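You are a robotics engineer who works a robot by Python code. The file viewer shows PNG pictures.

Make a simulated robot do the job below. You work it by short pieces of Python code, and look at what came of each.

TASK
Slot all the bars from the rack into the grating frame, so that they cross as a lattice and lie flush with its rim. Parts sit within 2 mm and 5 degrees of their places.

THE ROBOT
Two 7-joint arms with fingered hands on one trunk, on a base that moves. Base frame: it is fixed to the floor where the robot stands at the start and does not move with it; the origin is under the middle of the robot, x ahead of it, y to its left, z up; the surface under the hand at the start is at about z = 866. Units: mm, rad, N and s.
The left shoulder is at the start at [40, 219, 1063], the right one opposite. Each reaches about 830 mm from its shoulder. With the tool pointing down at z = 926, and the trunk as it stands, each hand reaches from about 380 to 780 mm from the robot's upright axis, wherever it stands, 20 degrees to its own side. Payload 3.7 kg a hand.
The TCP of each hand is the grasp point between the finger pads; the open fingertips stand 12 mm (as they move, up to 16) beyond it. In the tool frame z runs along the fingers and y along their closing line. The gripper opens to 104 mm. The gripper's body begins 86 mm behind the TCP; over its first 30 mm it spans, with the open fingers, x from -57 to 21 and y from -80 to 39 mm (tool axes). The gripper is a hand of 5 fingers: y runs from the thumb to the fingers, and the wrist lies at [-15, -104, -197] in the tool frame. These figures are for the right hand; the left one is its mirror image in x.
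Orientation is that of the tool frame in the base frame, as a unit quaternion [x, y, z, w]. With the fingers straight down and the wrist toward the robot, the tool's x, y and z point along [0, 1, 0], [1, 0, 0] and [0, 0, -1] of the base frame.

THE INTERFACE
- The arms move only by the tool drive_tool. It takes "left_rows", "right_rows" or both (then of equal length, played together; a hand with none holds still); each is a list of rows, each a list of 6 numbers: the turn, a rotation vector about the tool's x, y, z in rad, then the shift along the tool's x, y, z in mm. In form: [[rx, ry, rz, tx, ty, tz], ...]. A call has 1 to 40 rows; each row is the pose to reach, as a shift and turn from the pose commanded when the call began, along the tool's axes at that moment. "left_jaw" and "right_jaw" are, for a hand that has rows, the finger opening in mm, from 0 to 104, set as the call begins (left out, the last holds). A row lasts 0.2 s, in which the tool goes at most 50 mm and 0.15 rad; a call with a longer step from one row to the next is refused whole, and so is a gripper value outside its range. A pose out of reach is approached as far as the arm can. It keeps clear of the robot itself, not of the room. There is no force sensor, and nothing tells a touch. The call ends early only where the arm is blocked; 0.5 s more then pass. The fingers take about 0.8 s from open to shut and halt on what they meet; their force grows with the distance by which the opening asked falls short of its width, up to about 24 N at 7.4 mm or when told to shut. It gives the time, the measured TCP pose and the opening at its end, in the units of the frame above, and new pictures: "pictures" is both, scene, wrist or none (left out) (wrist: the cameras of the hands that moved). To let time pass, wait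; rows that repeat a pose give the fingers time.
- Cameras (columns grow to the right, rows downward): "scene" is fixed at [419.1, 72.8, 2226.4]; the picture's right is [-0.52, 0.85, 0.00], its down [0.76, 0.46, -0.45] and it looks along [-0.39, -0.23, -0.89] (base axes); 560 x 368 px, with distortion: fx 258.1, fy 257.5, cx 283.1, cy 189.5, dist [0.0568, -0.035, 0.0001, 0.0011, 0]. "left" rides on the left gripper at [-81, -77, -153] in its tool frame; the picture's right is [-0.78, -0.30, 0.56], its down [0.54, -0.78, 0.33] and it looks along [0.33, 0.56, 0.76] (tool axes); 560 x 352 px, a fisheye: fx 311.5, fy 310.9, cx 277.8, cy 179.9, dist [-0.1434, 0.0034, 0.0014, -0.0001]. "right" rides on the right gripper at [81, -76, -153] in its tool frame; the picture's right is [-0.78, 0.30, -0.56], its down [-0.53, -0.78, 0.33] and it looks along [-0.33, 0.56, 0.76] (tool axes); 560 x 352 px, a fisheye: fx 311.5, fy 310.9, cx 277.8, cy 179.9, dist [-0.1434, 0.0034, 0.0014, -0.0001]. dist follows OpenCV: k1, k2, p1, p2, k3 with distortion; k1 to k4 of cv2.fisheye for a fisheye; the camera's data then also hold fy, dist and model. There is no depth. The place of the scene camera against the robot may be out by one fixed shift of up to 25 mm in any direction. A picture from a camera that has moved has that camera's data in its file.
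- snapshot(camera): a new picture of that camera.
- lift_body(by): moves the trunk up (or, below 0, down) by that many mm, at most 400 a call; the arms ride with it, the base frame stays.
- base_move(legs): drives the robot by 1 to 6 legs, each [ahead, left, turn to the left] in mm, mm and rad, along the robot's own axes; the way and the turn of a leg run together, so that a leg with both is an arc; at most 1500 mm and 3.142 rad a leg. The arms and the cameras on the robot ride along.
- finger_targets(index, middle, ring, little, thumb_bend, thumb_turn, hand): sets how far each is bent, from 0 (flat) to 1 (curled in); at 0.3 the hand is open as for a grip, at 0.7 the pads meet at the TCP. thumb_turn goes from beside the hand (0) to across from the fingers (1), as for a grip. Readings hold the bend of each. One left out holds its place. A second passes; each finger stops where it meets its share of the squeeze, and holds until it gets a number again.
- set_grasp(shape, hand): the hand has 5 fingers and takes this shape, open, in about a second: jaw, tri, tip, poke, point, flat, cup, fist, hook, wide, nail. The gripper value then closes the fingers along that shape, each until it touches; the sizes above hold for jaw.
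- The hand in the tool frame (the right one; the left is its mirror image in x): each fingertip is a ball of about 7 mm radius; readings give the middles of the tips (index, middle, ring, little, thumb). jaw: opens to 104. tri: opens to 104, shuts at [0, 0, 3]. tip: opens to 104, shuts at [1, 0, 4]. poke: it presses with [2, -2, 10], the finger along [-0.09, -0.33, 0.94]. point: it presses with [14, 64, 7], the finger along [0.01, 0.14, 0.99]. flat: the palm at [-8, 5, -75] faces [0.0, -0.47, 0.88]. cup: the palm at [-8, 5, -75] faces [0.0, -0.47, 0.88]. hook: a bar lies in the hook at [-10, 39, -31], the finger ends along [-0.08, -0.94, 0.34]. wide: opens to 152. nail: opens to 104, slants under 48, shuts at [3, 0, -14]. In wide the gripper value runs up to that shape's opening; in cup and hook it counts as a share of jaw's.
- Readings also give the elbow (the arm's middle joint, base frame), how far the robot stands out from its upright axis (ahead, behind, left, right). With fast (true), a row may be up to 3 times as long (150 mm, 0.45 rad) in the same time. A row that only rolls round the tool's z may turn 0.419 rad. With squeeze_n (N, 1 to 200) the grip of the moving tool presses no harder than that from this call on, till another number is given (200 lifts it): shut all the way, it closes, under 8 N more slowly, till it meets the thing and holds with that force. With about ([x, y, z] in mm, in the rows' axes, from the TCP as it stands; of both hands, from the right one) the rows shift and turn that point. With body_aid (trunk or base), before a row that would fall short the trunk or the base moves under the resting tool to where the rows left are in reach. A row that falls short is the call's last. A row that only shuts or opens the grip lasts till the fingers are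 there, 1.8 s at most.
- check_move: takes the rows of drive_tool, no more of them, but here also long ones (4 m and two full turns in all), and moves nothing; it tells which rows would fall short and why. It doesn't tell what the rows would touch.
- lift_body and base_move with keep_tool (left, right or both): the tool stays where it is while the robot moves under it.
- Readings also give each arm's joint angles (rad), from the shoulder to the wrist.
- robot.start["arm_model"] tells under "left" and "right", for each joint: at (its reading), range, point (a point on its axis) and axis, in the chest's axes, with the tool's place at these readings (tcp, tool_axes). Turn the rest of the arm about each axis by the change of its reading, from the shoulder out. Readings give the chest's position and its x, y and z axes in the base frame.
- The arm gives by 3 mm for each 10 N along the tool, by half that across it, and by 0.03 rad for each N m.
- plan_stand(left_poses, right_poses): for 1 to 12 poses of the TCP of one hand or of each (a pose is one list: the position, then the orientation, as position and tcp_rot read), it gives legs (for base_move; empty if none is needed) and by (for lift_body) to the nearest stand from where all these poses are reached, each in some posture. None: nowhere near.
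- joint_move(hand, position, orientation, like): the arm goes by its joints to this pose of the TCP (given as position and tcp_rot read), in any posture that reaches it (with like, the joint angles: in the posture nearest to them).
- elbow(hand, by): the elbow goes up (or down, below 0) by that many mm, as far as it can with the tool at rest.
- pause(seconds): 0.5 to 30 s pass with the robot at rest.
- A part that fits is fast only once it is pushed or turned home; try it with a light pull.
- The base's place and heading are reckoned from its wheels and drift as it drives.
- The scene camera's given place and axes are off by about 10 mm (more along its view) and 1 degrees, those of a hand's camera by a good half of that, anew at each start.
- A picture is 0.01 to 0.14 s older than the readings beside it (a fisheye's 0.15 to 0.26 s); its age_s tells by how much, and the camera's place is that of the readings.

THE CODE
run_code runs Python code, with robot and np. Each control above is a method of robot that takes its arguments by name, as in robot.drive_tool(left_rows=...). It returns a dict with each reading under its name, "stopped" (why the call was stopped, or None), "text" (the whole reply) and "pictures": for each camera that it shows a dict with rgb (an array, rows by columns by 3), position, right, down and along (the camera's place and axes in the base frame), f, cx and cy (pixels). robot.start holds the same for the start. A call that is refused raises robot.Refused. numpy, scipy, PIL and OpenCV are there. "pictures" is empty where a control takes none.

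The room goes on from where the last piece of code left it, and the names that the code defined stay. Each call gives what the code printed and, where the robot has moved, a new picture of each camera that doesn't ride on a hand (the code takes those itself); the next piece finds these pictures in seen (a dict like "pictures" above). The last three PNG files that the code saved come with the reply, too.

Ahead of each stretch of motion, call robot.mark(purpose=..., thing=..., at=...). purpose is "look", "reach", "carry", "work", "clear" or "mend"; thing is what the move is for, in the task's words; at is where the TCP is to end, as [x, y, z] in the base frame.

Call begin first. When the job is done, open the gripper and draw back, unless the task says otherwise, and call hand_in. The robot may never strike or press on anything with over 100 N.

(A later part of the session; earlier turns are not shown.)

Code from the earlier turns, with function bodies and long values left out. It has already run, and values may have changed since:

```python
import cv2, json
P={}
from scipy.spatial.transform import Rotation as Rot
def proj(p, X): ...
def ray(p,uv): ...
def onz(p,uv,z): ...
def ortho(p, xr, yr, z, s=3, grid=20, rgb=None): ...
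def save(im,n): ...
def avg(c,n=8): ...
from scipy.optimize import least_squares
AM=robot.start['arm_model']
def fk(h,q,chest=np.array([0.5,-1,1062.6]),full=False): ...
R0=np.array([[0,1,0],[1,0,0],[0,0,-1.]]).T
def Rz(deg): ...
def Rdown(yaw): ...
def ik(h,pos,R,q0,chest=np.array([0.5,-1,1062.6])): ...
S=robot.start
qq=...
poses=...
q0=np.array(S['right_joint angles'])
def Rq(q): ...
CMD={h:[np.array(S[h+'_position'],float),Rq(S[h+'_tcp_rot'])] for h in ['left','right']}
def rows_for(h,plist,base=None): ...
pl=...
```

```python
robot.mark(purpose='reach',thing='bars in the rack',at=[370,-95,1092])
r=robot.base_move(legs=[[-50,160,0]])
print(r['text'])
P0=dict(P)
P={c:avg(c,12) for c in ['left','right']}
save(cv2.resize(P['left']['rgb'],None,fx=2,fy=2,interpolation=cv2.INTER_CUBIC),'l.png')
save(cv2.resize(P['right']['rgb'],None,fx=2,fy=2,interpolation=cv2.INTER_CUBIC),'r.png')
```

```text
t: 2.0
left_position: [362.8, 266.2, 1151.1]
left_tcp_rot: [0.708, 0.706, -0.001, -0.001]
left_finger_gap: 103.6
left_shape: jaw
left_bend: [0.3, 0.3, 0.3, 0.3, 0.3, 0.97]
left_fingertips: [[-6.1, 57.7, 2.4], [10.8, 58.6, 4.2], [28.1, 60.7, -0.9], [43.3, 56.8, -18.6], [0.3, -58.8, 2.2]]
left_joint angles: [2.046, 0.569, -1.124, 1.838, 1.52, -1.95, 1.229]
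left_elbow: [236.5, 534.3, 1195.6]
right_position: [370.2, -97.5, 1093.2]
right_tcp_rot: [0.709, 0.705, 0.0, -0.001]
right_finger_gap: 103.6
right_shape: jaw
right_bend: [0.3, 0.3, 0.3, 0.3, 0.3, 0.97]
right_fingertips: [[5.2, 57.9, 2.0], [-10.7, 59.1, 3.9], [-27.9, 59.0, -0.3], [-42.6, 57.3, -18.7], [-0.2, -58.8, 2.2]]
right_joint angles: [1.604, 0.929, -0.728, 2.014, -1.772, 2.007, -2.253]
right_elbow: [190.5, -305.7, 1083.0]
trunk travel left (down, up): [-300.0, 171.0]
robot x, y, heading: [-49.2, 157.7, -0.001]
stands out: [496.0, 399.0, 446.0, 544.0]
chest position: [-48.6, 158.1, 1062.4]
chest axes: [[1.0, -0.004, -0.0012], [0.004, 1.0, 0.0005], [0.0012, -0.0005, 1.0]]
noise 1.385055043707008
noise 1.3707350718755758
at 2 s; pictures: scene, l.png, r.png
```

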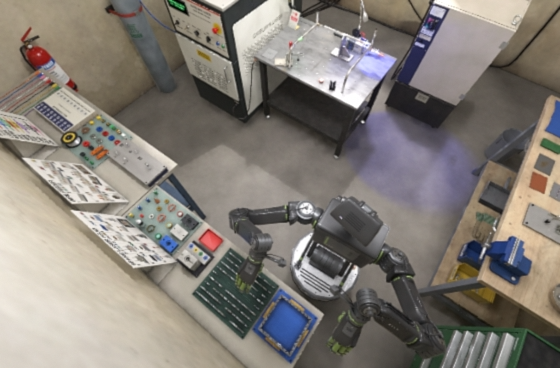

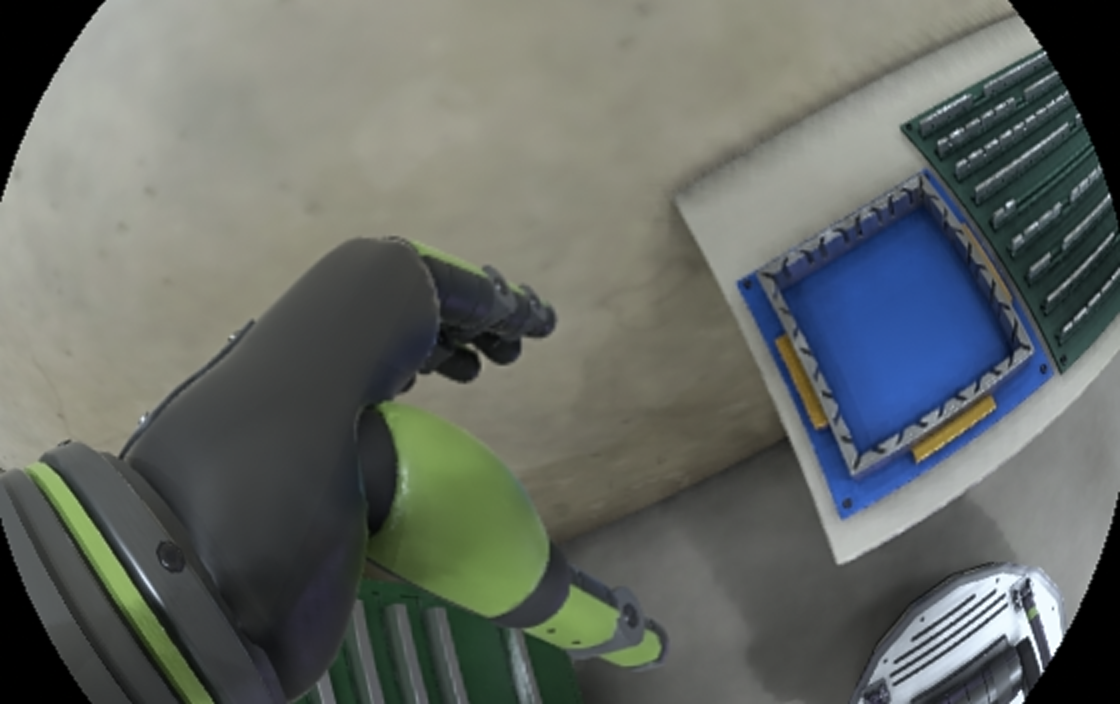

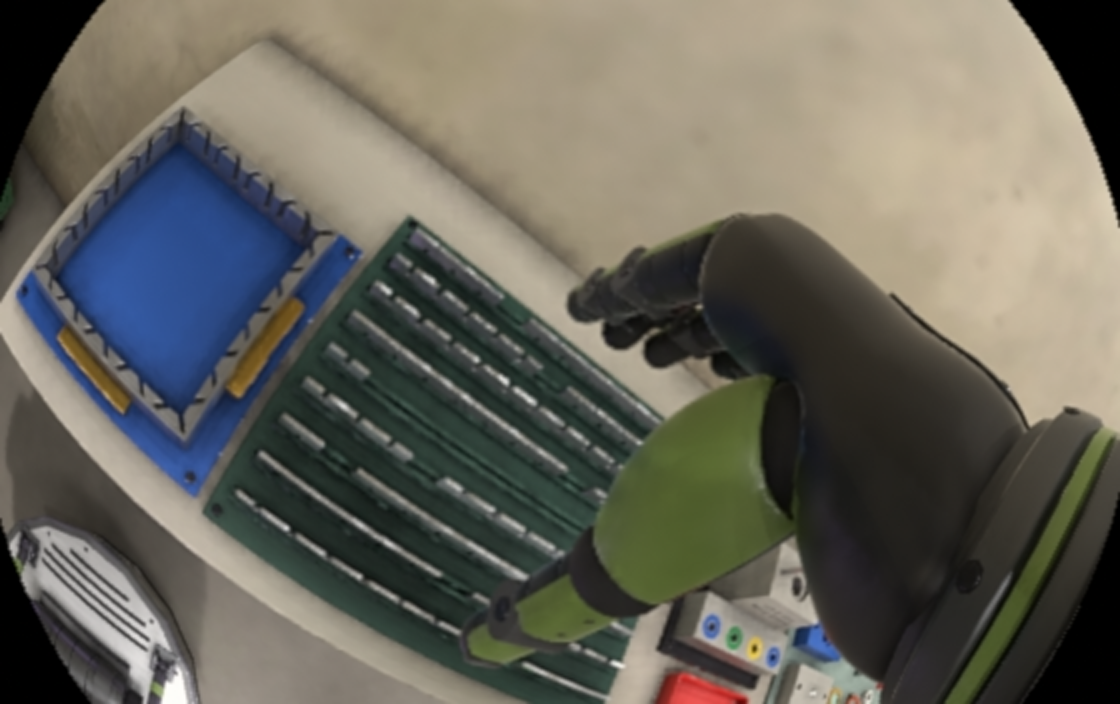

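```python
S=r
CMD={h:[np.array(S[h+'_position'],float),Rq(S[h+'_tcp_rot'])] for h in ['left','right']}
CH=np.array(S['chest position'])
# nominal camera mounts
MOUNT={}
for h in ['left','right']:
    p=P[h]; Rc=np.array([p['right'],p['down'],p['along']]).T
    MOUNT[h]=(CMD[h][1].T@(p['position']-CMD[h][0]),CMD[h][1].T@Rc)
    print(MOUNT[h])
def camat(h,pos,R):
    p=dict(P[h]); t,Rm=MOUNT[h]; p['position']=pos+R@t; Rc=R@Rm
    p['right'],p['down'],p['along']=Rc.T; return p
print('table back corner',onz(P['left'],np.array([338,98.]),866),onz(P['left'],np.array([419,281.]),866),onz(P['right'],np.array([135,19.]),866))
fc=np.array([[533,173,915],[521,3,915],[352,17,915],[365,185,915],[440,95,915],[440,95,960.]])
for cam in [(450,350,1020),(420,350,1020)]:
 for yaw in [-50,-65,-80]:
  for tilt in [0,15,30]:
    R=Rot.from_rotvec(np.radians(-tilt)*np.array([1,0,0.])).as_matrix()@Rdown(yaw)
    pos=np.array(cam)-R@MOUNT['left'][0]
    q,e,mg=ik('left',pos,R,np.array(S['left_joint angles']),CH)
    print(cam,yaw,tilt,pos.round(),round(e,1),round(mg,2),proj(camat('left',pos,R),fc).round().astype(int).tolist(),fk('left',q,CH,True)[2][[3,5]].round().tolist())
```

```text
(array([ -80.717,  -76.803, -152.183]), array([[-0.776,  0.535,  0.335],
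       [-0.295, -0.777,  0.556],
       [ 0.558,  0.332,  0.761]]))
(array([  79.184,  -76.363, -151.18 ]), array([[-0.776, -0.535, -0.334],
       [ 0.297, -0.777,  0.555],
       [-0.556,  0.332,  0.762]]))
table back corner [682.092 200.562 866.   ] [320.121 230.997 866.   ] [690.953 205.519 866.   ]
(450, 350, 1020) -50 0 [561. 343. 868.] 0.0 0.84 [[337, -17], [362, -76], [481, -61], [537, 9], [436, -56], [414, -89]] [[246.0, 559.0, 1011.0], [506.0, 433.0, 1065.0]]
(450, 350, 1020) -50 15 [561. 304. 875.] 0.0 0.88 [[357, 48], [393, -18], [510, -2], [554, 77], [463, 8], [448, -32]] [[242.0, 549.0, 971.0], [506.0, 442.0, 1042.0]]
(450, 350, 1020) -50 30 [561. 268. 892.] 0.0 0.89 [[366, 120], [413, 51], [529, 68], [560, 150], [479, 83], [471, 37]] [[238.0, 526.0, 930.0], [506.0, 444.0, 1018.0]]
(450, 350, 1020) -65 0 [556. 315. 868.] 0.0 0.75 [[279, 15], [296, -57], [419, -77], [487, -18], [372, -54], [347, -86]] [[262.0, 534.0, 1012.0], [525.0, 415.0, 1065.0]]
(450, 350, 1020) -65 15 [556. 276. 882.] 0.0 0.78 [[309, 79], [334, 0], [457, -19], [515, 48], [409, 9], [388, -31]] [[258.0, 524.0, 975.0], [525.0, 425.0, 1047.0]]
(450, 350, 1020) -65 30 [556. 243. 906.] 0.0 0.79 [[330, 150], [366, 68], [487, 50], [536, 121], [438, 83], [422, 37]] [[255.0, 504.0, 940.0], [525.0, 429.0, 1026.0]]
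(450, 350, 1020) -80 0 [543. 288. 868.] 0.0 0.65 [[226, 61], [232, -20], [354, -74], [430, -29], [309, -35], [280, -65]] [[275.0, 511.0, 1017.0], [539.0, 394.0, 1065.0]]
(450, 350, 1020) -80 15 [543. 251. 889.] 0.0 0.67 [[267, 121], [278, 33], [399, -19], [470, 33], [354, 25], [327, -13]] [[271.0, 503.0, 985.0], [539.0, 404.0, 1052.0]]
(450, 350, 1020) -80 30 [543. 221. 919.] 0.0 0.68 [[301, 188], [321, 98], [440, 45], [503, 101], [395, 94], [372, 51]] [[268.0, 487.0, 955.0], [539.0, 411.0, 1037.0]]
(420, 350, 1020) -50 0 [531. 343. 868.] 0.0 0.86 [[302, -9], [340, -73], [462, -67], [510, -2], [407, -58], [384, -90]] [[228.0, 581.0, 1011.0], [476.0, 433.0, 1065.0]]
(420, 350, 1020) -50 15 [531. 304. 875.] 0.0 0.91 [[321, 52], [371, -17], [492, -7], [529, 68], [435, 6], [419, -34]] [[223.0, 572.0, 967.0], [476.0, 442.0, 1042.0]]
(420, 350, 1020) -50 30 [531. 268. 892.] 0.0 0.93 [[330, 120], [391, 52], [511, 64], [535, 145], [451, 81], [442, 34]] [[218.0, 547.0, 921.0], [476.0, 444.0, 1018.0]]
(420, 350, 1020) -65 0 [526. 315. 868.] 0.0 0.78 [[245, 30], [274, -48], [399, -77], [457, -19], [344, -48], [317, -79]] [[245.0, 559.0, 1010.0], [495.0, 415.0, 1065.0]]
(420, 350, 1020) -65 15 [526. 276. 882.] 0.0 0.82 [[274, 91], [313, 7], [437, -18], [487, 49], [380, 15], [358, -25]] [[241.0, 549.0, 968.0], [495.0, 425.0, 1047.0]]
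(420, 350, 1020) -65 30 [526. 243. 906.] 0.0 0.83 [[295, 158], [343, 74], [468, 52], [508, 125], [409, 88], [391, 43]] [[236.0, 525.0, 927.0], [495.0, 429.0, 1026.0]]
(420, 350, 1020) -80 0 [513. 288. 868.] 0.0 0.69 [[196, 83], [213, -7], [333, -68], [399, -20], [281, -20], [251, -50]] [[260.0, 539.0, 1013.0], [509.0, 394.0, 1065.0]]
(420, 350, 1020) -80 15 [513. 251. 889.] 0.0 0.72 [[235, 140], [258, 46], [379, -12], [440, 45], [326, 39], [298, 2]] [[255.0, 529.0, 975.0], [509.0, 404.0, 1052.0]]
(420, 350, 1020) -80 30 [513. 221. 919.] 0.0 0.72 [[267, 203], [300, 109], [421, 53], [476, 116], [367, 108], [342, 65]] [[251.0, 509.0, 938.0], [509.0, 411.0, 1037.0]]
at 2 s; pictures: none, as the robot has not moved
```

```python
from scipy.optimize import minimize
handL=np.array([[-6,58,10],[11,59,11],[28,61,6],[43,57,-12],[0,-60,9],[-20,74,-40],[58,70,-40],[0,-68,-30]])
def cost(v,cam):
    R=Rot.from_rotvec(v).as_matrix()@R0
    pos=cam-R@MOUNT['left'][0]
    uv=proj(camat('left',pos,R),fc)
    c=np.sum(np.maximum(0,35-uv[:,1])**2)+np.sum(np.maximum(0,uv[:,1]-280)**2)+np.sum(np.maximum(0,np.hypot(uv[:,0]-278,uv[:,1]-180)-255)**2)+np.sum(np.maximum(0,300-uv[:,0])**2)
    hp=pos+handL@R.T
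    c+=np.sum(np.maximum(0,265-hp[:,1])**2)+np.sum(np.maximum(0,hp[:,0]-630)**2)
    return c+100*np.sum(v**2)
for cam in [(430,350,1020),(430,370,1030),(400,360,1040),(460,370,1030),(430,350,1060)]:
    cam=np.array(cam,float)
    s=min([minimize(cost,v0,args=(cam,)) for v0 in [np.array([-.5,0,-.8]),np.array([-.8,-.3,-.3]),np.array([0,-.5,-1.])]],key=lambda s:s.fun)
    R=Rot.from_rotvec(s.x).as_matrix()@R0; pos=cam-R@MOUNT['left'][0]
    q,e,mg=ik('left',pos,R,np.array(S['left_joint angles']),CH)
    hp=pos+handL@R.T
    print(cam,round(s.fun),s.x,pos.round(),round(e,1),round(mg,2),proj(camat('left',pos,R),fc).round().astype(int).tolist(),fk('left',q,CH,True)[2][[3,5]].round().tolist(),hp.min(0).round(),hp.max(0).round())
```

```text
[ 430.  350. 1020.] 85 [-0.819  0.4   -0.015] [436. 285. 843.] 0.0 0.8 [[395, 35], [480, 62], [534, 196], [486, 256], [493, 132], [522, 112]] [[166.0, 614.0, 944.0], [407.0, 452.0, 989.0]] [377. 264. 799.] [522. 342. 885.]
[ 430.  370. 1030.] 70 [-0.715  0.248 -0.355] [467. 306. 857.] 0.0 0.87 [[361, 46], [439, 35], [529, 132], [507, 202], [473, 95], [491, 64]] [[183.0, 598.0, 940.0], [442.0, 475.0, 1001.0]] [409. 272. 827.] [558. 351. 892.]
[ 400.  360. 1040.] 59 [-0.672  0.174 -0.33 ] [451. 304. 867.] 0.0 0.8 [[345, 48], [435, 35], [528, 128], [494, 195], [464, 91], [479, 57]] [[166.0, 617.0, 950.0], [409.0, 466.0, 1015.0]] [393. 273. 842.] [541. 345. 907.]
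[ 460.  370. 1030.] 77 [-0.721  0.333 -0.365] [481. 305. 854.] 0.0 0.79 [[375, 49], [445, 35], [530, 138], [511, 215], [481, 102], [502, 74]] [[206.0, 581.0, 949.0], [474.0, 474.0, 1001.0]] [425. 270. 820.] [572. 352. 887.]
[ 430.  350. 1060.] 58 [-0.631  0.276 -0.317] [464. 302. 881.] 0.0 0.86 [[354, 57], [441, 35], [530, 138], [492, 219], [470, 103], [490, 73]] [[195.0, 605.0, 976.0], [440.0, 457.0, 1041.0]] [406. 271. 849.] [554. 343. 915.]
at 2 s; pictures: none, as the robot has not moved
```

```python
from scipy.spatial.transform import Slerp
LOG=[]
def interp(p0,Ra,p1,Rb,step=35,astep=0.11,ease=True,nmin=1):
    p0=np.array(p0,float);p1=np.array(p1,float)
    w=Rot.from_matrix(Rb@Ra.T).as_rotvec()
    n=max(nmin,int(np.ceil(max(np.linalg.norm(p1-p0)/step,np.linalg.norm(w)/astep))))
    ts=np.arange(1,n+1)/n
    if ease and n>2: ts=0.5*ts+0.5*(0.5-0.5*np.cos(np.pi*ts))
    return [(p0+(p1-p0)*t,Rot.from_rotvec(w*t).as_matrix()@Ra) for t in ts]
def drive(right=None,left=None,show=True,**kw):
    global LAST
    n=max(len(right or []),len(left or []))
    a={}
    if right: right=right+[right[-1]]*(n-len(right)); a['right_rows']=rows_for('right',right)
    if left: left=left+[left[-1]]*(n-len(left)); a['left_rows']=rows_for('left',left)
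    r=robot.drive_tool(**a,**kw); LAST=r
    for h,pl in [('right',right),('left',left)]:
        if pl:
            CMD[h]=[np.array(pl[-1][0],float),pl[-1][1]]
            e=np.array(r[h+'_position'])-CMD[h][0]; w=Rot.from_matrix(Rq(r[h+'_tcp_rot'])@CMD[h][1].T).as_rotvec()
            if show: print(h,'t',r['t'],'pos',np.array(r[h+'_position']),'err',e.round(2),'rot',np.degrees(w).round(2),'gap',r[h+'_finger_gap'],'stopped',r['stopped'])
    if r['stopped']: print(r['text'])
    LOG.append(({h:(CMD[h][0].copy(),CMD[h][1].copy()) for h in CMD},{k:v for k,v in r.items() if k not in('pictures','text')}))
    return r
cam=np.array([440,365,1035.])
s=minimize(cost,np.array([-.7,.25,-.35]),args=(cam,))
RL=Rot.from_rotvec(s.x).as_matrix()@R0; pL=cam-RL@MOUNT['left'][0]
print(pL,proj(camat('left',pL,RL),fc).round())
pl=interp(*CMD['left'],pL,RL)
pr=interp(*CMD['right'],[425,-72,965],Rdown(-4.3),nmin=len(pl))
print(len(pl),robot.check_move(left_rows=rows_for('left',pl),right_rows=rows_for('right',pr))['text'])
robot.mark(purpose='reach',thing='first notch-up bar (80 mm) in the rack',at=[425,-72,965])
r=robot.set_grasp(shape='tri',hand='right')
print(r['right_fingertips'],r['right_bend'],r['right_finger_gap'])
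```

```text
[471.248 303.152 859.581] [[363.  49.]
 [441.  35.]
 [530. 136.]
 [506. 211.]
 [475.  99.]
 [495.  69.]]
9 every row is in reach
left fingertips at the last pose, as now bent (base frame): [[521.0, 275.0, 855.0], [526.0, 286.0, 842.0], [532.0, 300.0, 834.0], [539.0, 323.0, 838.0], [417.0, 327.0, 867.0]]
right fingertips at the last pose, as now bent (base frame): [[482.0, -70.0, 962.0], [482.0, -87.0, 961.0], [480.0, -104.0, 965.0], [477.0, -119.0, 984.0], [365.0, -68.0, 963.0]]
[[7.5, 58.0, 2.6], [-9.2, 59.0, 3.7], [-24.5, -7.2, -49.6], [-35.3, -9.9, -54.9], [-0.2, -58.8, 2.2]] [0.31, 0.3, 0.92, 0.92, 0.3, 0.97] 101.9
at 3 s; pictures: scene
```

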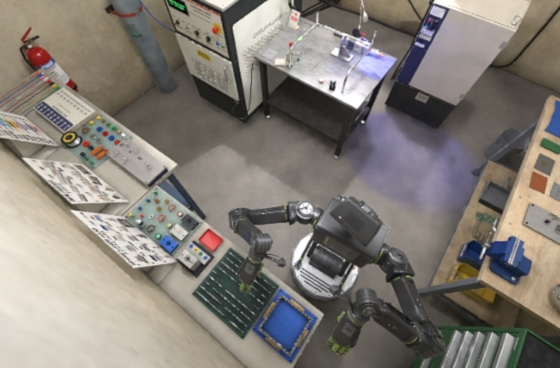

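```python
r=drive(right=pr,left=pl,right_jaw=16)
print(r['text'])
def shot(c,n=12):
    ps=[robot.snapshot(camera=c) for i in range(n+1)][1:]
    p=dict(ps[-1]['pictures'][c]); f=np.mean([q['pictures'][c]['rgb'].astype(np.float32) for q in ps],0)
    p['f32']=f; p['rgb']=f.round().astype(np.uint8); p['hand']=c
    p['read']={k:v for k,v in ps[-1].items() if k not in('pictures','text')}
    if c in CMD: p['cmd']=(CMD[c][0].copy(),CMD[c][1].copy())
    return p
def big(p,k=2.5,box=None):
    im=p['rgb'] if isinstance(p,dict) else p
    if box: im=im[box[1]:box[3],box[0]:box[2]]
    return cv2.resize(im,None,fx=k,fy=k,interpolation=cv2.INTER_CUBIC)
P1=dict(P)
P2={c:shot(c) for c in ['left','right']}
print(P2['right']['read'].keys())
save(big(P2['left']),'l.png');save(big(P2['right']),'r.png')
```

```text
right t 5.9 pos [425.1 -71.3 963.2] err [ 0.1  0.7 -1.8] rot [-0.25 -0.07  0.17] gap 16.9 stopped None
left t 5.9 pos [472.9 304.6 858.8] err [ 1.65  1.45 -0.78] rot [-0.06 -0.22 -0.02] gap 103.8 stopped None
t: 5.9
left_position: [472.9, 304.6, 858.8]
left_tcp_rot: [0.767, 0.525, -0.337, 0.146]
left_finger_gap: 103.8
left_shape: jaw
left_bend: [0.3, 0.3, 0.3, 0.3, 0.3, 0.97]
left_fingertips: [[-6.1, 57.7, 2.4], [10.8, 58.6, 4.2], [28.1, 60.7, -0.9], [43.3, 56.8, -18.6], [0.3, -58.8, 2.2]]
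left_joint angles: [1.119, 0.871, -1.066, 1.515, 1.841, -1.045, 0.316]
left_elbow: [193.1, 608.4, 974.5]
right_position: [425.1, -71.3, 963.2]
right_tcp_rot: [0.732, 0.681, -0.001, 0.002]
right_finger_gap: 16.9
right_shape: tri
right_bend: [0.64, 0.64, 0.95, 0.96, 0.64, 1.0]
right_fingertips: [[8.7, 15.5, 4.8], [-8.3, 16.0, 3.4], [-24.6, -7.7, -54.6], [-36.4, -8.9, -62.0], [0.2, -15.8, 3.0]]
right_joint angles: [1.478, 0.981, -1.1, 2.084, -2.014, 1.649, -2.091]
right_elbow: [179.3, -315.4, 1052.4]
left joints allow a turn about the tool's z of: [1.396, -2.269]
right joints allow a turn about the tool's z of: [5.411, -0.698]
trunk travel left (down, up): [-300.0, 171.0]
robot x, y, heading: [-49.2, 157.7, -0.001]
stands out: [608.0, 398.0, 526.0, 546.0]
chest position: [-46.6, 158.3, 1062.7]
chest axes: [[1.0, -0.0042, -0.0018], [0.0042, 1.0, 0.0], [0.0018, 0.0, 1.0]]
dict_keys(['stopped', 'taken'])
at 6 s; pictures: scene, l.png, r.png
```

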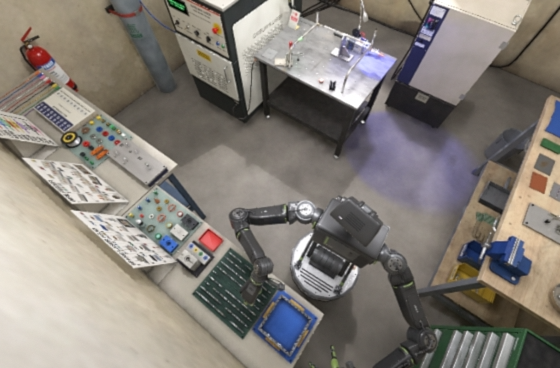

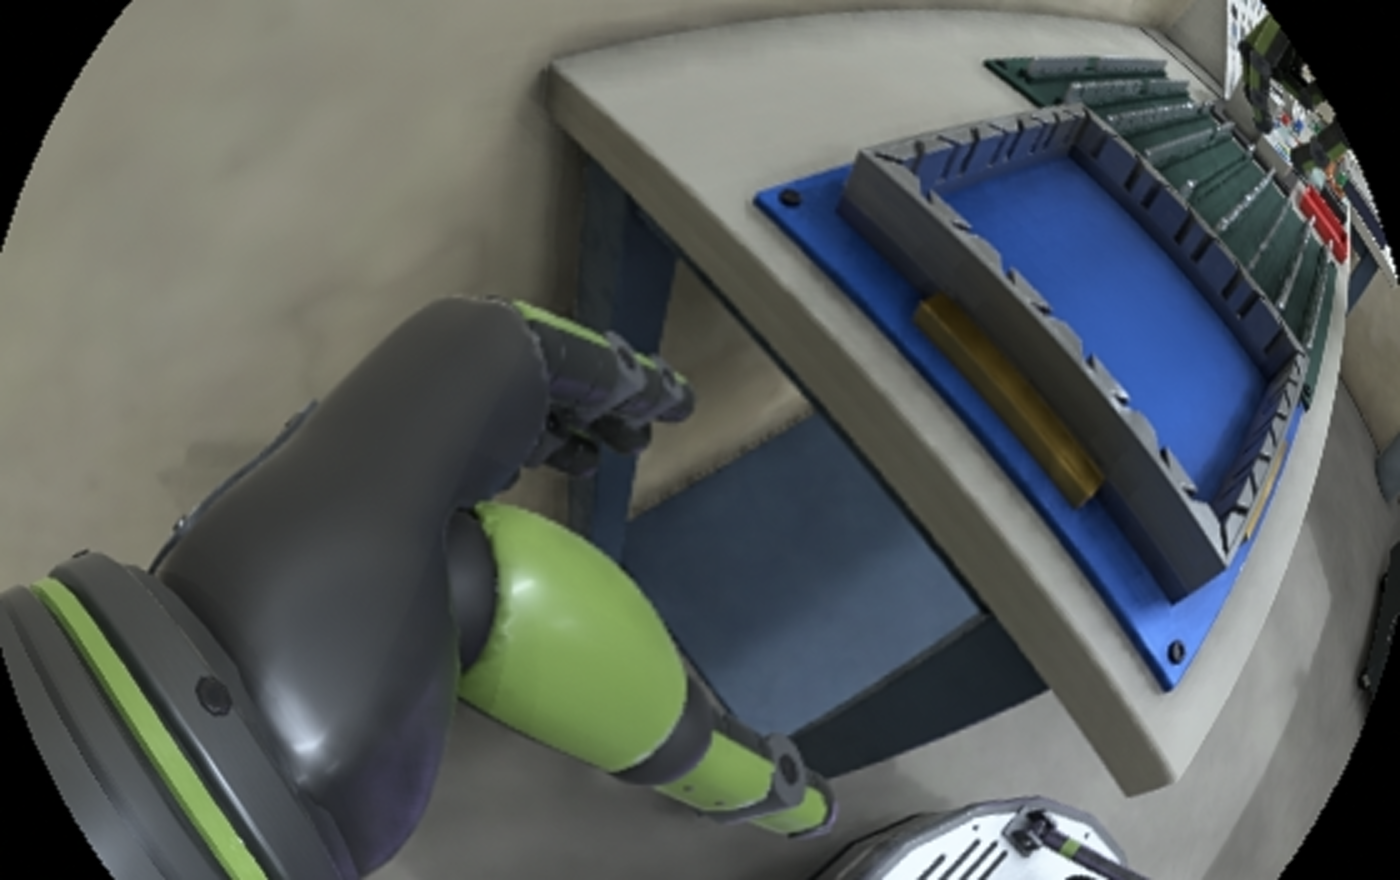

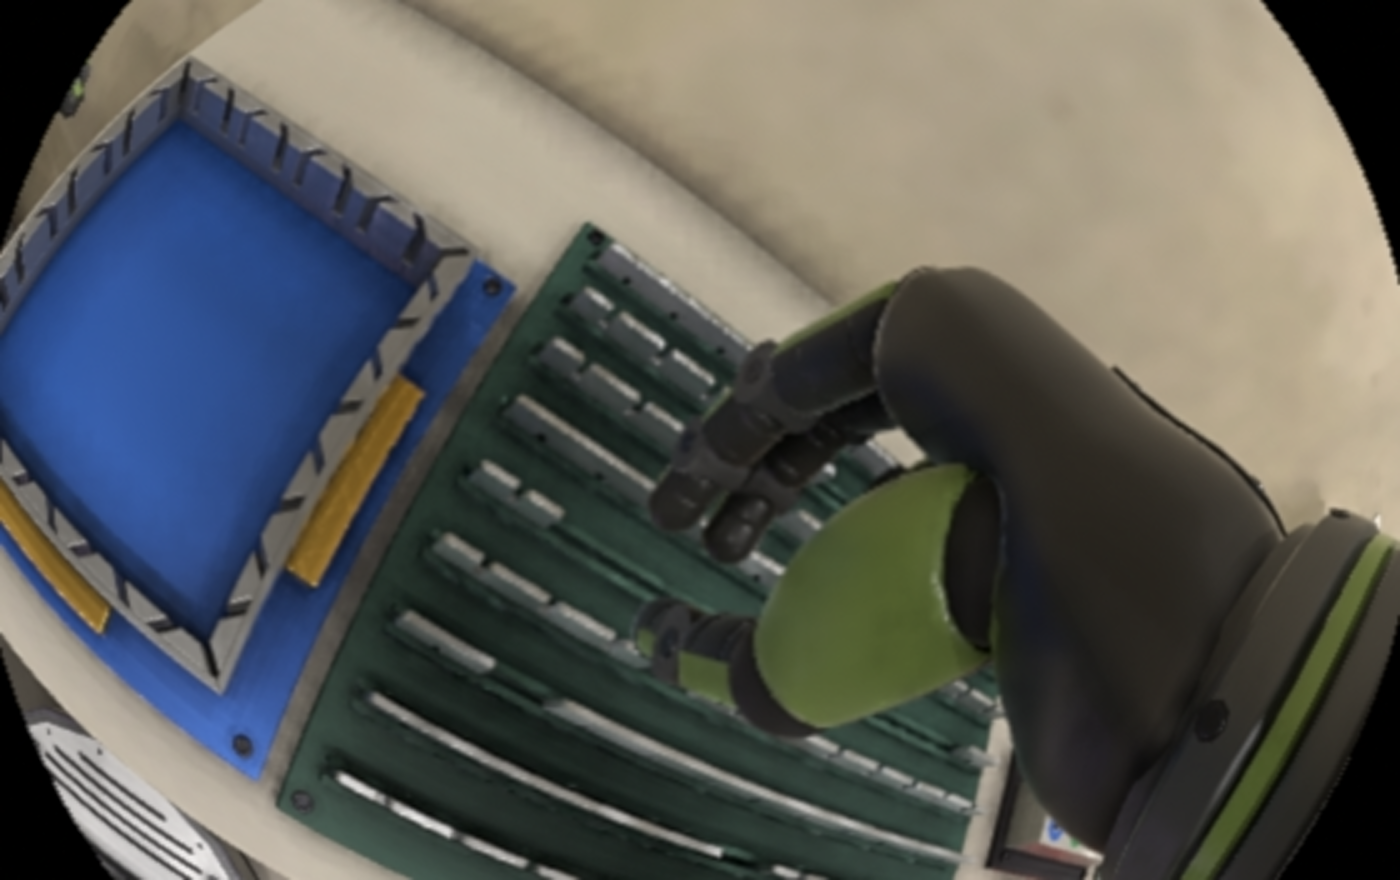

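```python
P2={c:shot(c,30) for c in ['left','right']}
save(big(P2['left'],5.5,(295,25,545,285)),'l.png');save(big(P2['right'],5,(0,15,215,320)),'r.png');save(big(P2['right'],6,(105,80,320,340)),'r2.png')
```

```text
at 6 s; pictures: l.png, r.png, r2.png
```

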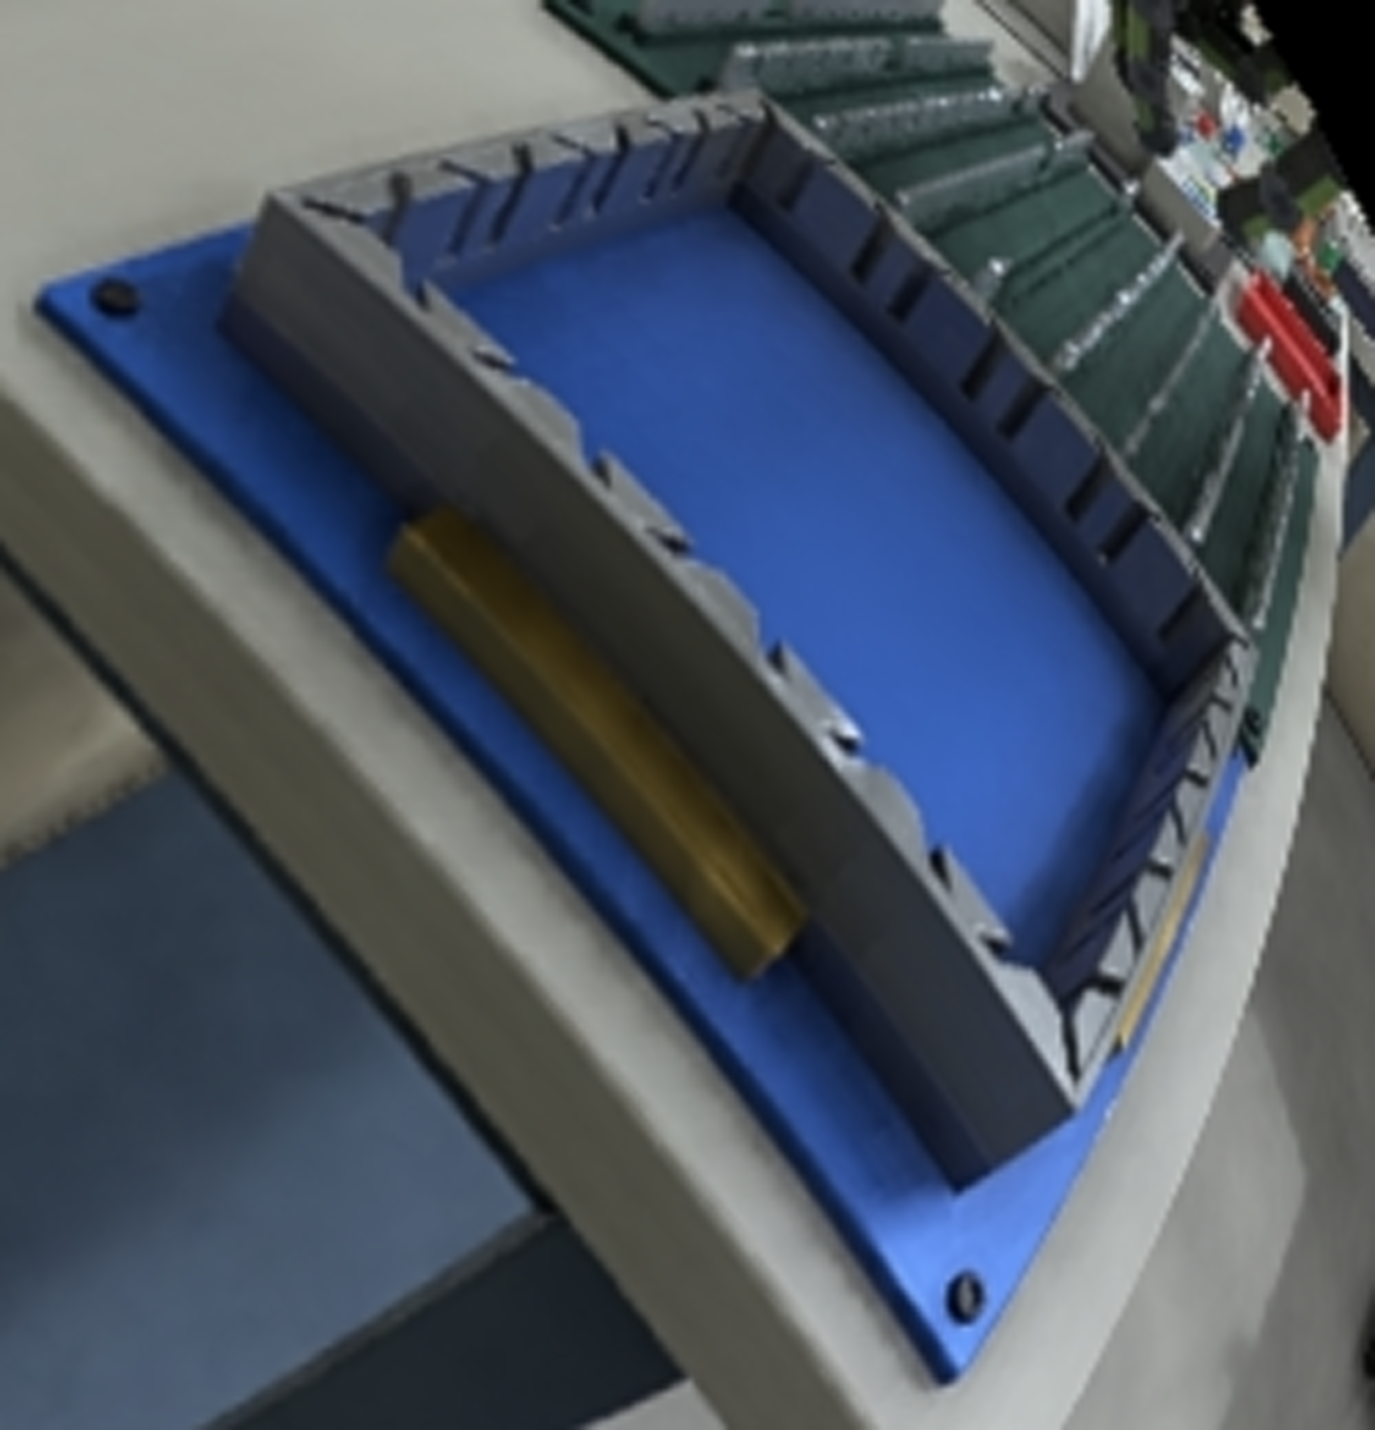

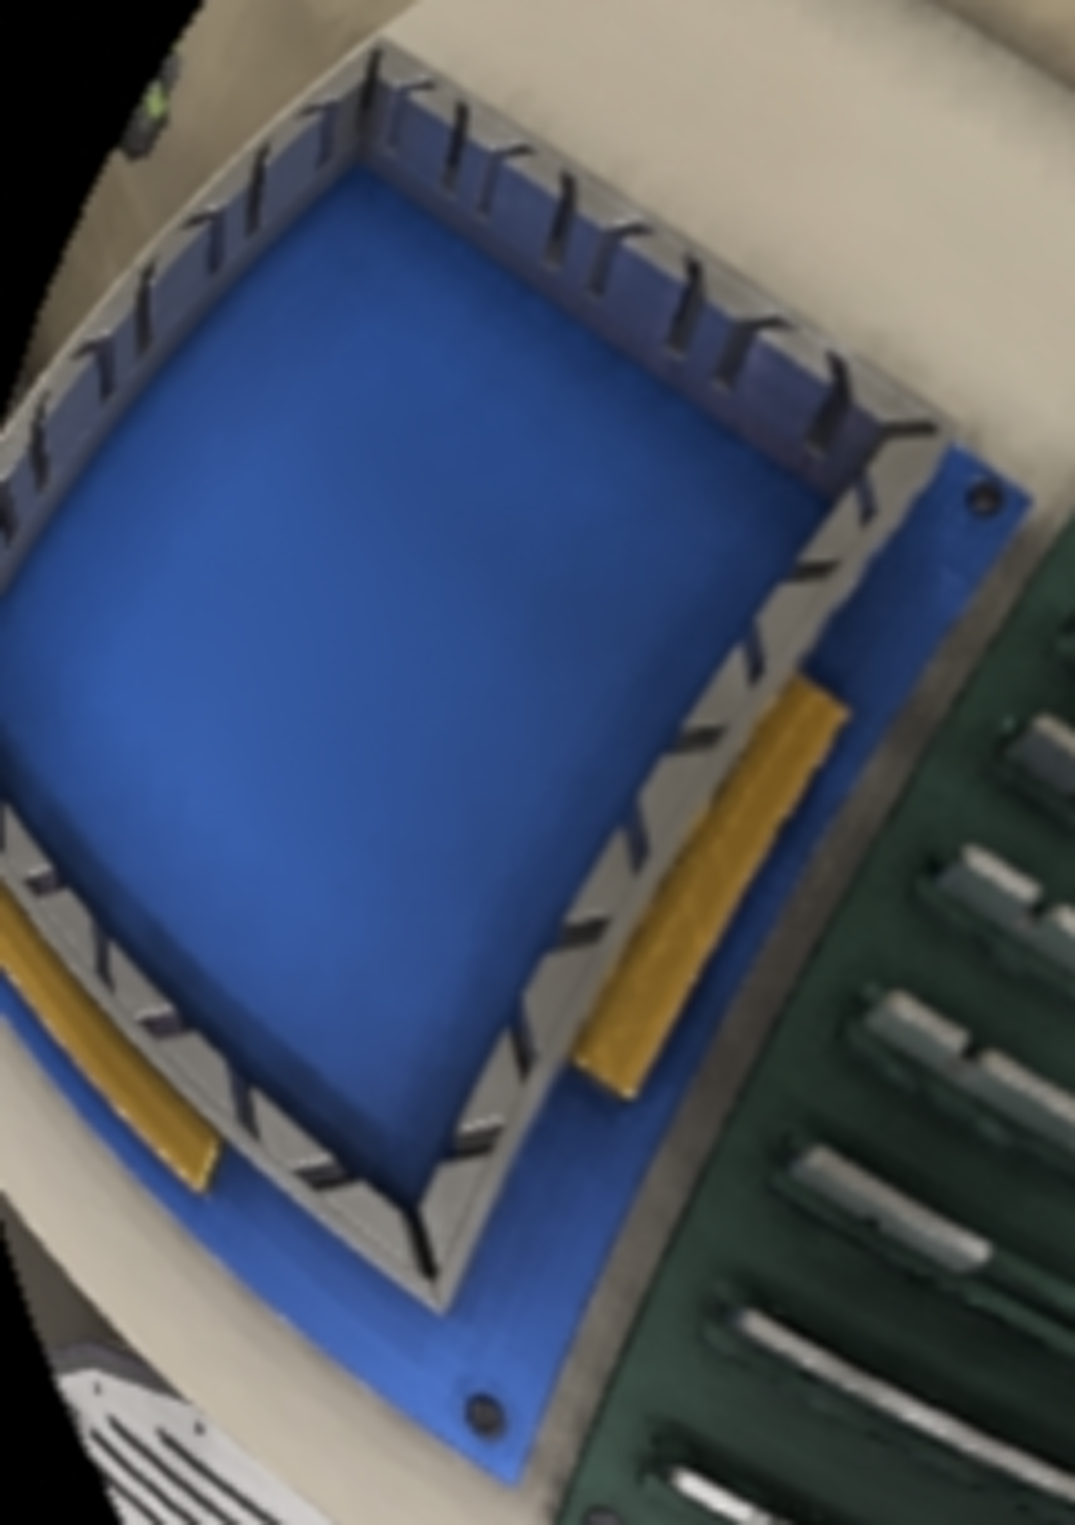

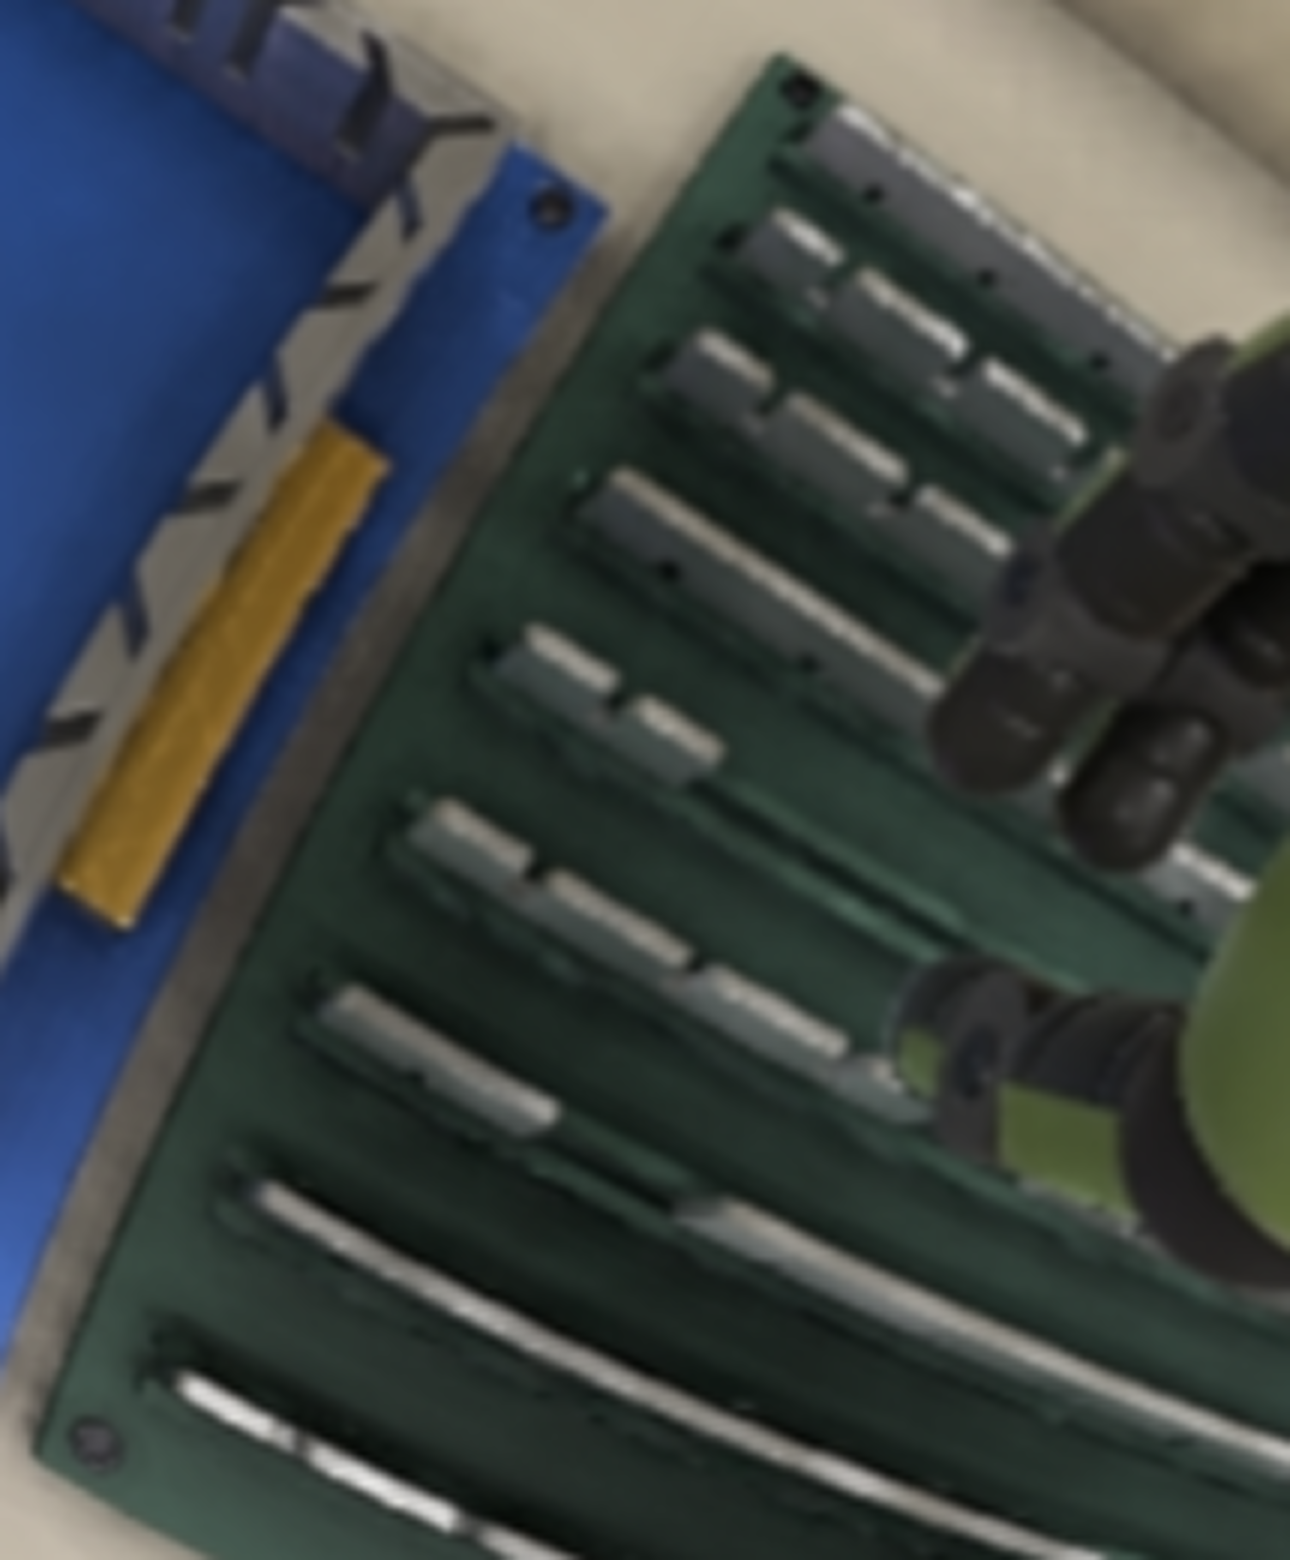

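```python
def cp(pts,k,o=(0,0)): return {n:(np.array(v,float)+0.5)/k-0.5+np.array(o) for n,v in pts.items()}
OBS=[
('left',P2['left'],cp(dict(tFL=(272,192),tFR=(757,87),tNR=(1255,645),tNL=(1075,1108),bFL=(218,330),bNL=(958,1192),sFL=(117,298),sNL=(965,1296),iFR=(728,207)),5.5,(295,25))),
('right',P2['right'],{**cp(dict(tFL=(382,37),tFR=(958,418),tNR=(443,1316),sFR=(985,498),sNR=(484,1415),iFL=(358,165)),5,(0,15)),**cp(dict(gFL=(801,89),gNL=(96,1443)),6,(105,80))}),
('left',P1['left'],cp(dict(tFL=(754,270),tFR=(918,172),tNR=(1033,348),tNL=(855,478),sFL=(748,284),sNL=(847,503),sNR=(1043,370),gFL=(908,128),gNL=(1063,361)),2)),
('right',P1['right'],cp(dict(tFL=(183,108),tFR=(338,233),tNR=(186,445),tNL=(33,268),sNL=(25,290),sNR=(190,477),sFR=(351,253),gFL=(412,225),gNL=(216,510)),2)),
('left',P0['left'],cp(dict(tFL=(620,430),tFR=(818,321),tNR=(910,540),tNL=(686,640),sFR=(830,316),sNR=(929,548),sNL=(687,659),gFL=(823,250),gNL=(957,538),gFR=(1030,119)),2)),
('right',P0['right'],cp(dict(tFL=(66,88),tFR=(146,173),sFR=(161,193),sNR=(12,401),gFL=(228,162),gNL=(25,432),gFR=(534,405)),2)),
]
def Rc_of(p):
    R=np.array([p['right'],p['down'],p['along']]).T
    U,_,Vt=np.linalg.svd(R); return U@Vt
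def withpose(p,pos,R):
    q=dict(p); q['position']=np.array(pos,float); q['right'],q['down'],q['along']=R.T; return q
def perturb(p,d):  # in camera axes
    R=Rc_of(p); return withpose(p,p['position']+R@d[:3],R@Rot.from_rotvec(d[3:6]).as_matrix())
sg={'FL':(1,1),'FR':(1,-1),'NR':(-1,-1),'NL':(-1,1)}
def mpt(n,g):
    fx,fy,fyaw,zt,zb,ho,hi,hs,zs,gx,gy,gyaw,gu,gv,gz=g
    s=np.array(sg[n[1:]],float)
    if n[0]=='g': return np.array([gx,gy,0])+Rz(gyaw)@np.array([s[0]*gu,s[1]*gv,gz])
    h,z={'t':(ho,zt),'b':(ho,zb),'i':(hi,zb),'s':(hs,zs)}[n[0]]
    return np.array([fx,fy,0])+Rz(fyaw)@np.array([s[0]*h,s[1]*h,z])
g0=np.array([445,100,-4.3,905,875,88,78,98,876,445,-170,-4.3,125,145,876.])
def res(x):
    g=x[:15]; mo={'left':x[15:21],'right':x[21:27]}; out=[x[15:18]/4,x[18:21]/0.007,x[21:24]/4,x[24:27]/0.007]
    for i,(h,p,o) in enumerate(OBS):
        d=x[27+6*i:33+6*i]; out+= [d[:3]/(1 if i<4 else 2),d[3:]/0.003]
        q=perturb(p,mo[h]+d)
        for n,uv in o.items(): out.append((proj(q,mpt(n,g))-uv)/0.6)
    return np.concatenate(out)
s=least_squares(res,np.r_[g0,np.zeros(12+36)],loss='soft_l1')
print(s.cost,dict(zip('fx,fy,fyaw,zt,zb,ho,hi,hs,zs,gx,gy,gyaw,gu,gv,gz'.split(','),s.x[:15].round(1))));print(s.x[15:27].reshape(2,6));print(s.x[27:].reshape(-1,6))
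print(np.sqrt(np.diag(np.linalg.inv(s.jac.T@s.jac)))[:27])
G0=s.x[:15].copy()
CAM=[perturb(p,s.x[15:21]*(h=='left')+s.x[21:27]*(h=='right')+s.x[27+6*i:33+6*i]) for i,(h,p,o) in enumerate(OBS)]
MO={'left':s.x[15:21].copy(),'right':s.x[21:27].copy()}
for (h,p,o),q in zip(OBS,CAM): print({n:(proj(q,mpt(n,G0))-uv).round(1).tolist() for n,uv in o.items()})
```

```text
39.70132461700463 {'fx': np.float64(448.6), 'fy': np.float64(102.3), 'fyaw': np.float64(-4.6), 'zt': np.float64(898.7), 'zb': np.float64(869.3), 'ho': np.float64(88.3), 'hi': np.float64(77.9), 'hs': np.float64(100.1), 'zs': np.float64(870.3), 'gx': np.float64(451.5), 'gy': np.float64(-175.3), 'gyaw': np.float64(-4.5), 'gu': np.float64(131.4), 'gv': np.float64(152.3), 'gz': np.float64(869.4)}
[[-4.182  0.063 -0.918 -0.001  0.001  0.002]
 [ 1.214  3.456  2.807 -0.     0.002  0.002]]
[[-0.017  0.071 -0.062  0.     0.     0.002]
 [ 0.05   0.541  0.018 -0.004  0.001  0.001]
 [ 0.094 -0.174  0.027  0.001  0.001 -0.   ]
 [ 0.005 -0.092 -0.069  0.001  0.    -0.001]
 [-1.2    0.425 -0.084 -0.001 -0.002 -0.001]
 [ 0.071 -0.983  0.841  0.001 -0.     0.001]]
[3.252 2.374 0.28  2.476 2.566 0.626 1.019 0.702 2.538 3.576 2.609 0.283 1.047 1.305 2.928 3.323 3.237 2.573 0.003 0.004 0.005 2.796 3.272 2.624 0.005 0.004
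 0.005]
{'tFL': [-0.2, 0.1], 'tFR': [-0.0, 0.0], 'tNR': [0.5, 1.2], 'tNL': [0.2, 0.1], 'bFL': [0.1, -0.1], 'bNL': [-0.3, -0.2], 'sFL': [0.1, -0.0], 'sNL': [-0.0, -0.2], 'iFR': [-0.2, -0.4]}
{'tFL': [-0.2, -0.2], 'tFR': [1.0, 1.6], 'tNR': [-0.3, -1.0], 'sFR': [0.6, 0.1], 'sNR': [0.3, 0.2], 'iFL': [-0.3, 0.2], 'gFL': [-0.2, -0.2], 'gNL': [-0.6, 0.1]}
{'tFL': [0.6, 1.2], 'tFR': [1.5, 0.3], 'tNR': [0.5, 0.9], 'tNL': [-1.9, -1.4], 'sFL': [-0.2, 0.1], 'sNL': [-0.2, 0.1], 'sNR': [0.1, -0.8], 'gFL': [-0.2, -0.5], 'gNL': [-0.0, -0.4]}
{'tFL': [0.4, -0.4], 'tFR': [0.5, 0.2], 'tNR': [-0.6, -2.2], 'tNL': [-0.2, 0.5], 'sNL': [-0.1, 0.4], 'sNR': [0.4, 0.1], 'sFR': [-0.9, -0.2], 'gFL': [0.1, -0.0], 'gNL': [0.0, 0.1]}
{'tFL': [-0.4, 0.6], 'tFR': [-0.1, 0.4], 'tNR': [0.3, -0.5], 'tNL': [-1.2, 1.2], 'sFR': [0.1, 0.3], 'sNR': [-0.3, -0.5], 'sNL': [0.3, -1.0], 'gFL': [-0.1, -0.2], 'gNL': [0.3, -0.2], 'gFR': [0.4, 0.0]}
{'tFL': [-1.6, -2.8], 'tFR': [-0.5, -0.2], 'sFR': [0.6, 0.1], 'sNR': [0.4, -0.2], 'gFL': [-0.1, 1.0], 'gNL': [0.3, 0.0], 'gFR': [-0.1, -0.1]}
at 6 s; pictures: none, as the robot has not moved
```

```python
def plane_img(p,O,ex,ey,xr,yr,s=6,tick=10,rgb=None,gain=1.0):
    # picture right=+ex, up=+ey
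    xs=xr[0]+(np.arange(int((xr[1]-xr[0])*s)))/s; ys=yr[1]-(np.arange(int((yr[1]-yr[0])*s)))/s
    A,B=np.meshgrid(xs,ys)
    X=np.array(O,float)+A[...,None]*np.array(ex,float)+B[...,None]*np.array(ey,float)
    uv=proj(p,X).astype(np.float32)
    src=(p.get('f32',p['rgb'].astype(np.float32)) if rgb is None else rgb)
    im=np.clip(cv2.remap(src,uv[...,0],uv[...,1],cv2.INTER_CUBIC)*gain,0,255).astype(np.uint8)
    if tick:
        for x in range(int(np.ceil(xr[0]/tick))*tick,int(xr[1])+1,tick):
            u=int(round((x-xr[0])*s)); cv2.line(im,(u,0),(u,6),(255,255,0),1); cv2.putText(im,str(x),(u-10,17),cv2.FONT_HERSHEY_SIMPLEX,0.35,(255,255,0),1)
        for y in range(int(np.ceil(yr[0]/tick))*tick,int(yr[1])+1,tick):
            v=int(round((yr[1]-y)*s)); cv2.line(im,(0,v),(6,v),(255,255,0),1); cv2.putText(im,str(y),(8,v+4),cv2.FONT_HERSHEY_SIMPLEX,0.35,(255,255,0),1)
    return im
O=np.array([G0[0],G0[1],G0[3]]); U=Rz(G0[2])[:,0]; V=Rz(G0[2])[:,1]; Z=np.array([0,0,1.])
save(plane_img(CAM[1],O,-V,U,(-100,100),(-100,100),7,gain=1.3),'a.png')
w1=plane_img(CAM[1],O+U*77.9,-V,Z,(-100,100),(-35,10),7,5,gain=1.5)
w2=plane_img(CAM[0],O-V*77.9,U,Z,(-100,100),(-35,10),7,5,gain=2)
w3=plane_img(CAM[0],O+U*77.9,-V,Z,(-100,100),(-35,10),7,5,gain=1.5)
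w4=plane_img(CAM[1],O+V*77.9,U,Z,(-100,100),(-35,10),7,5,gain=1.5)
save(np.vstack([w1,w2,w3,w4]),'b.png')
OG=np.array([G0[9],G0[10],889.]); 
save(plane_img(CAM[1],OG,-V,U,(-165,0),(-140,140),5,gain=1.3),'c.png')
```

```text
at 6 s; pictures: a.png, b.png, c.png
```

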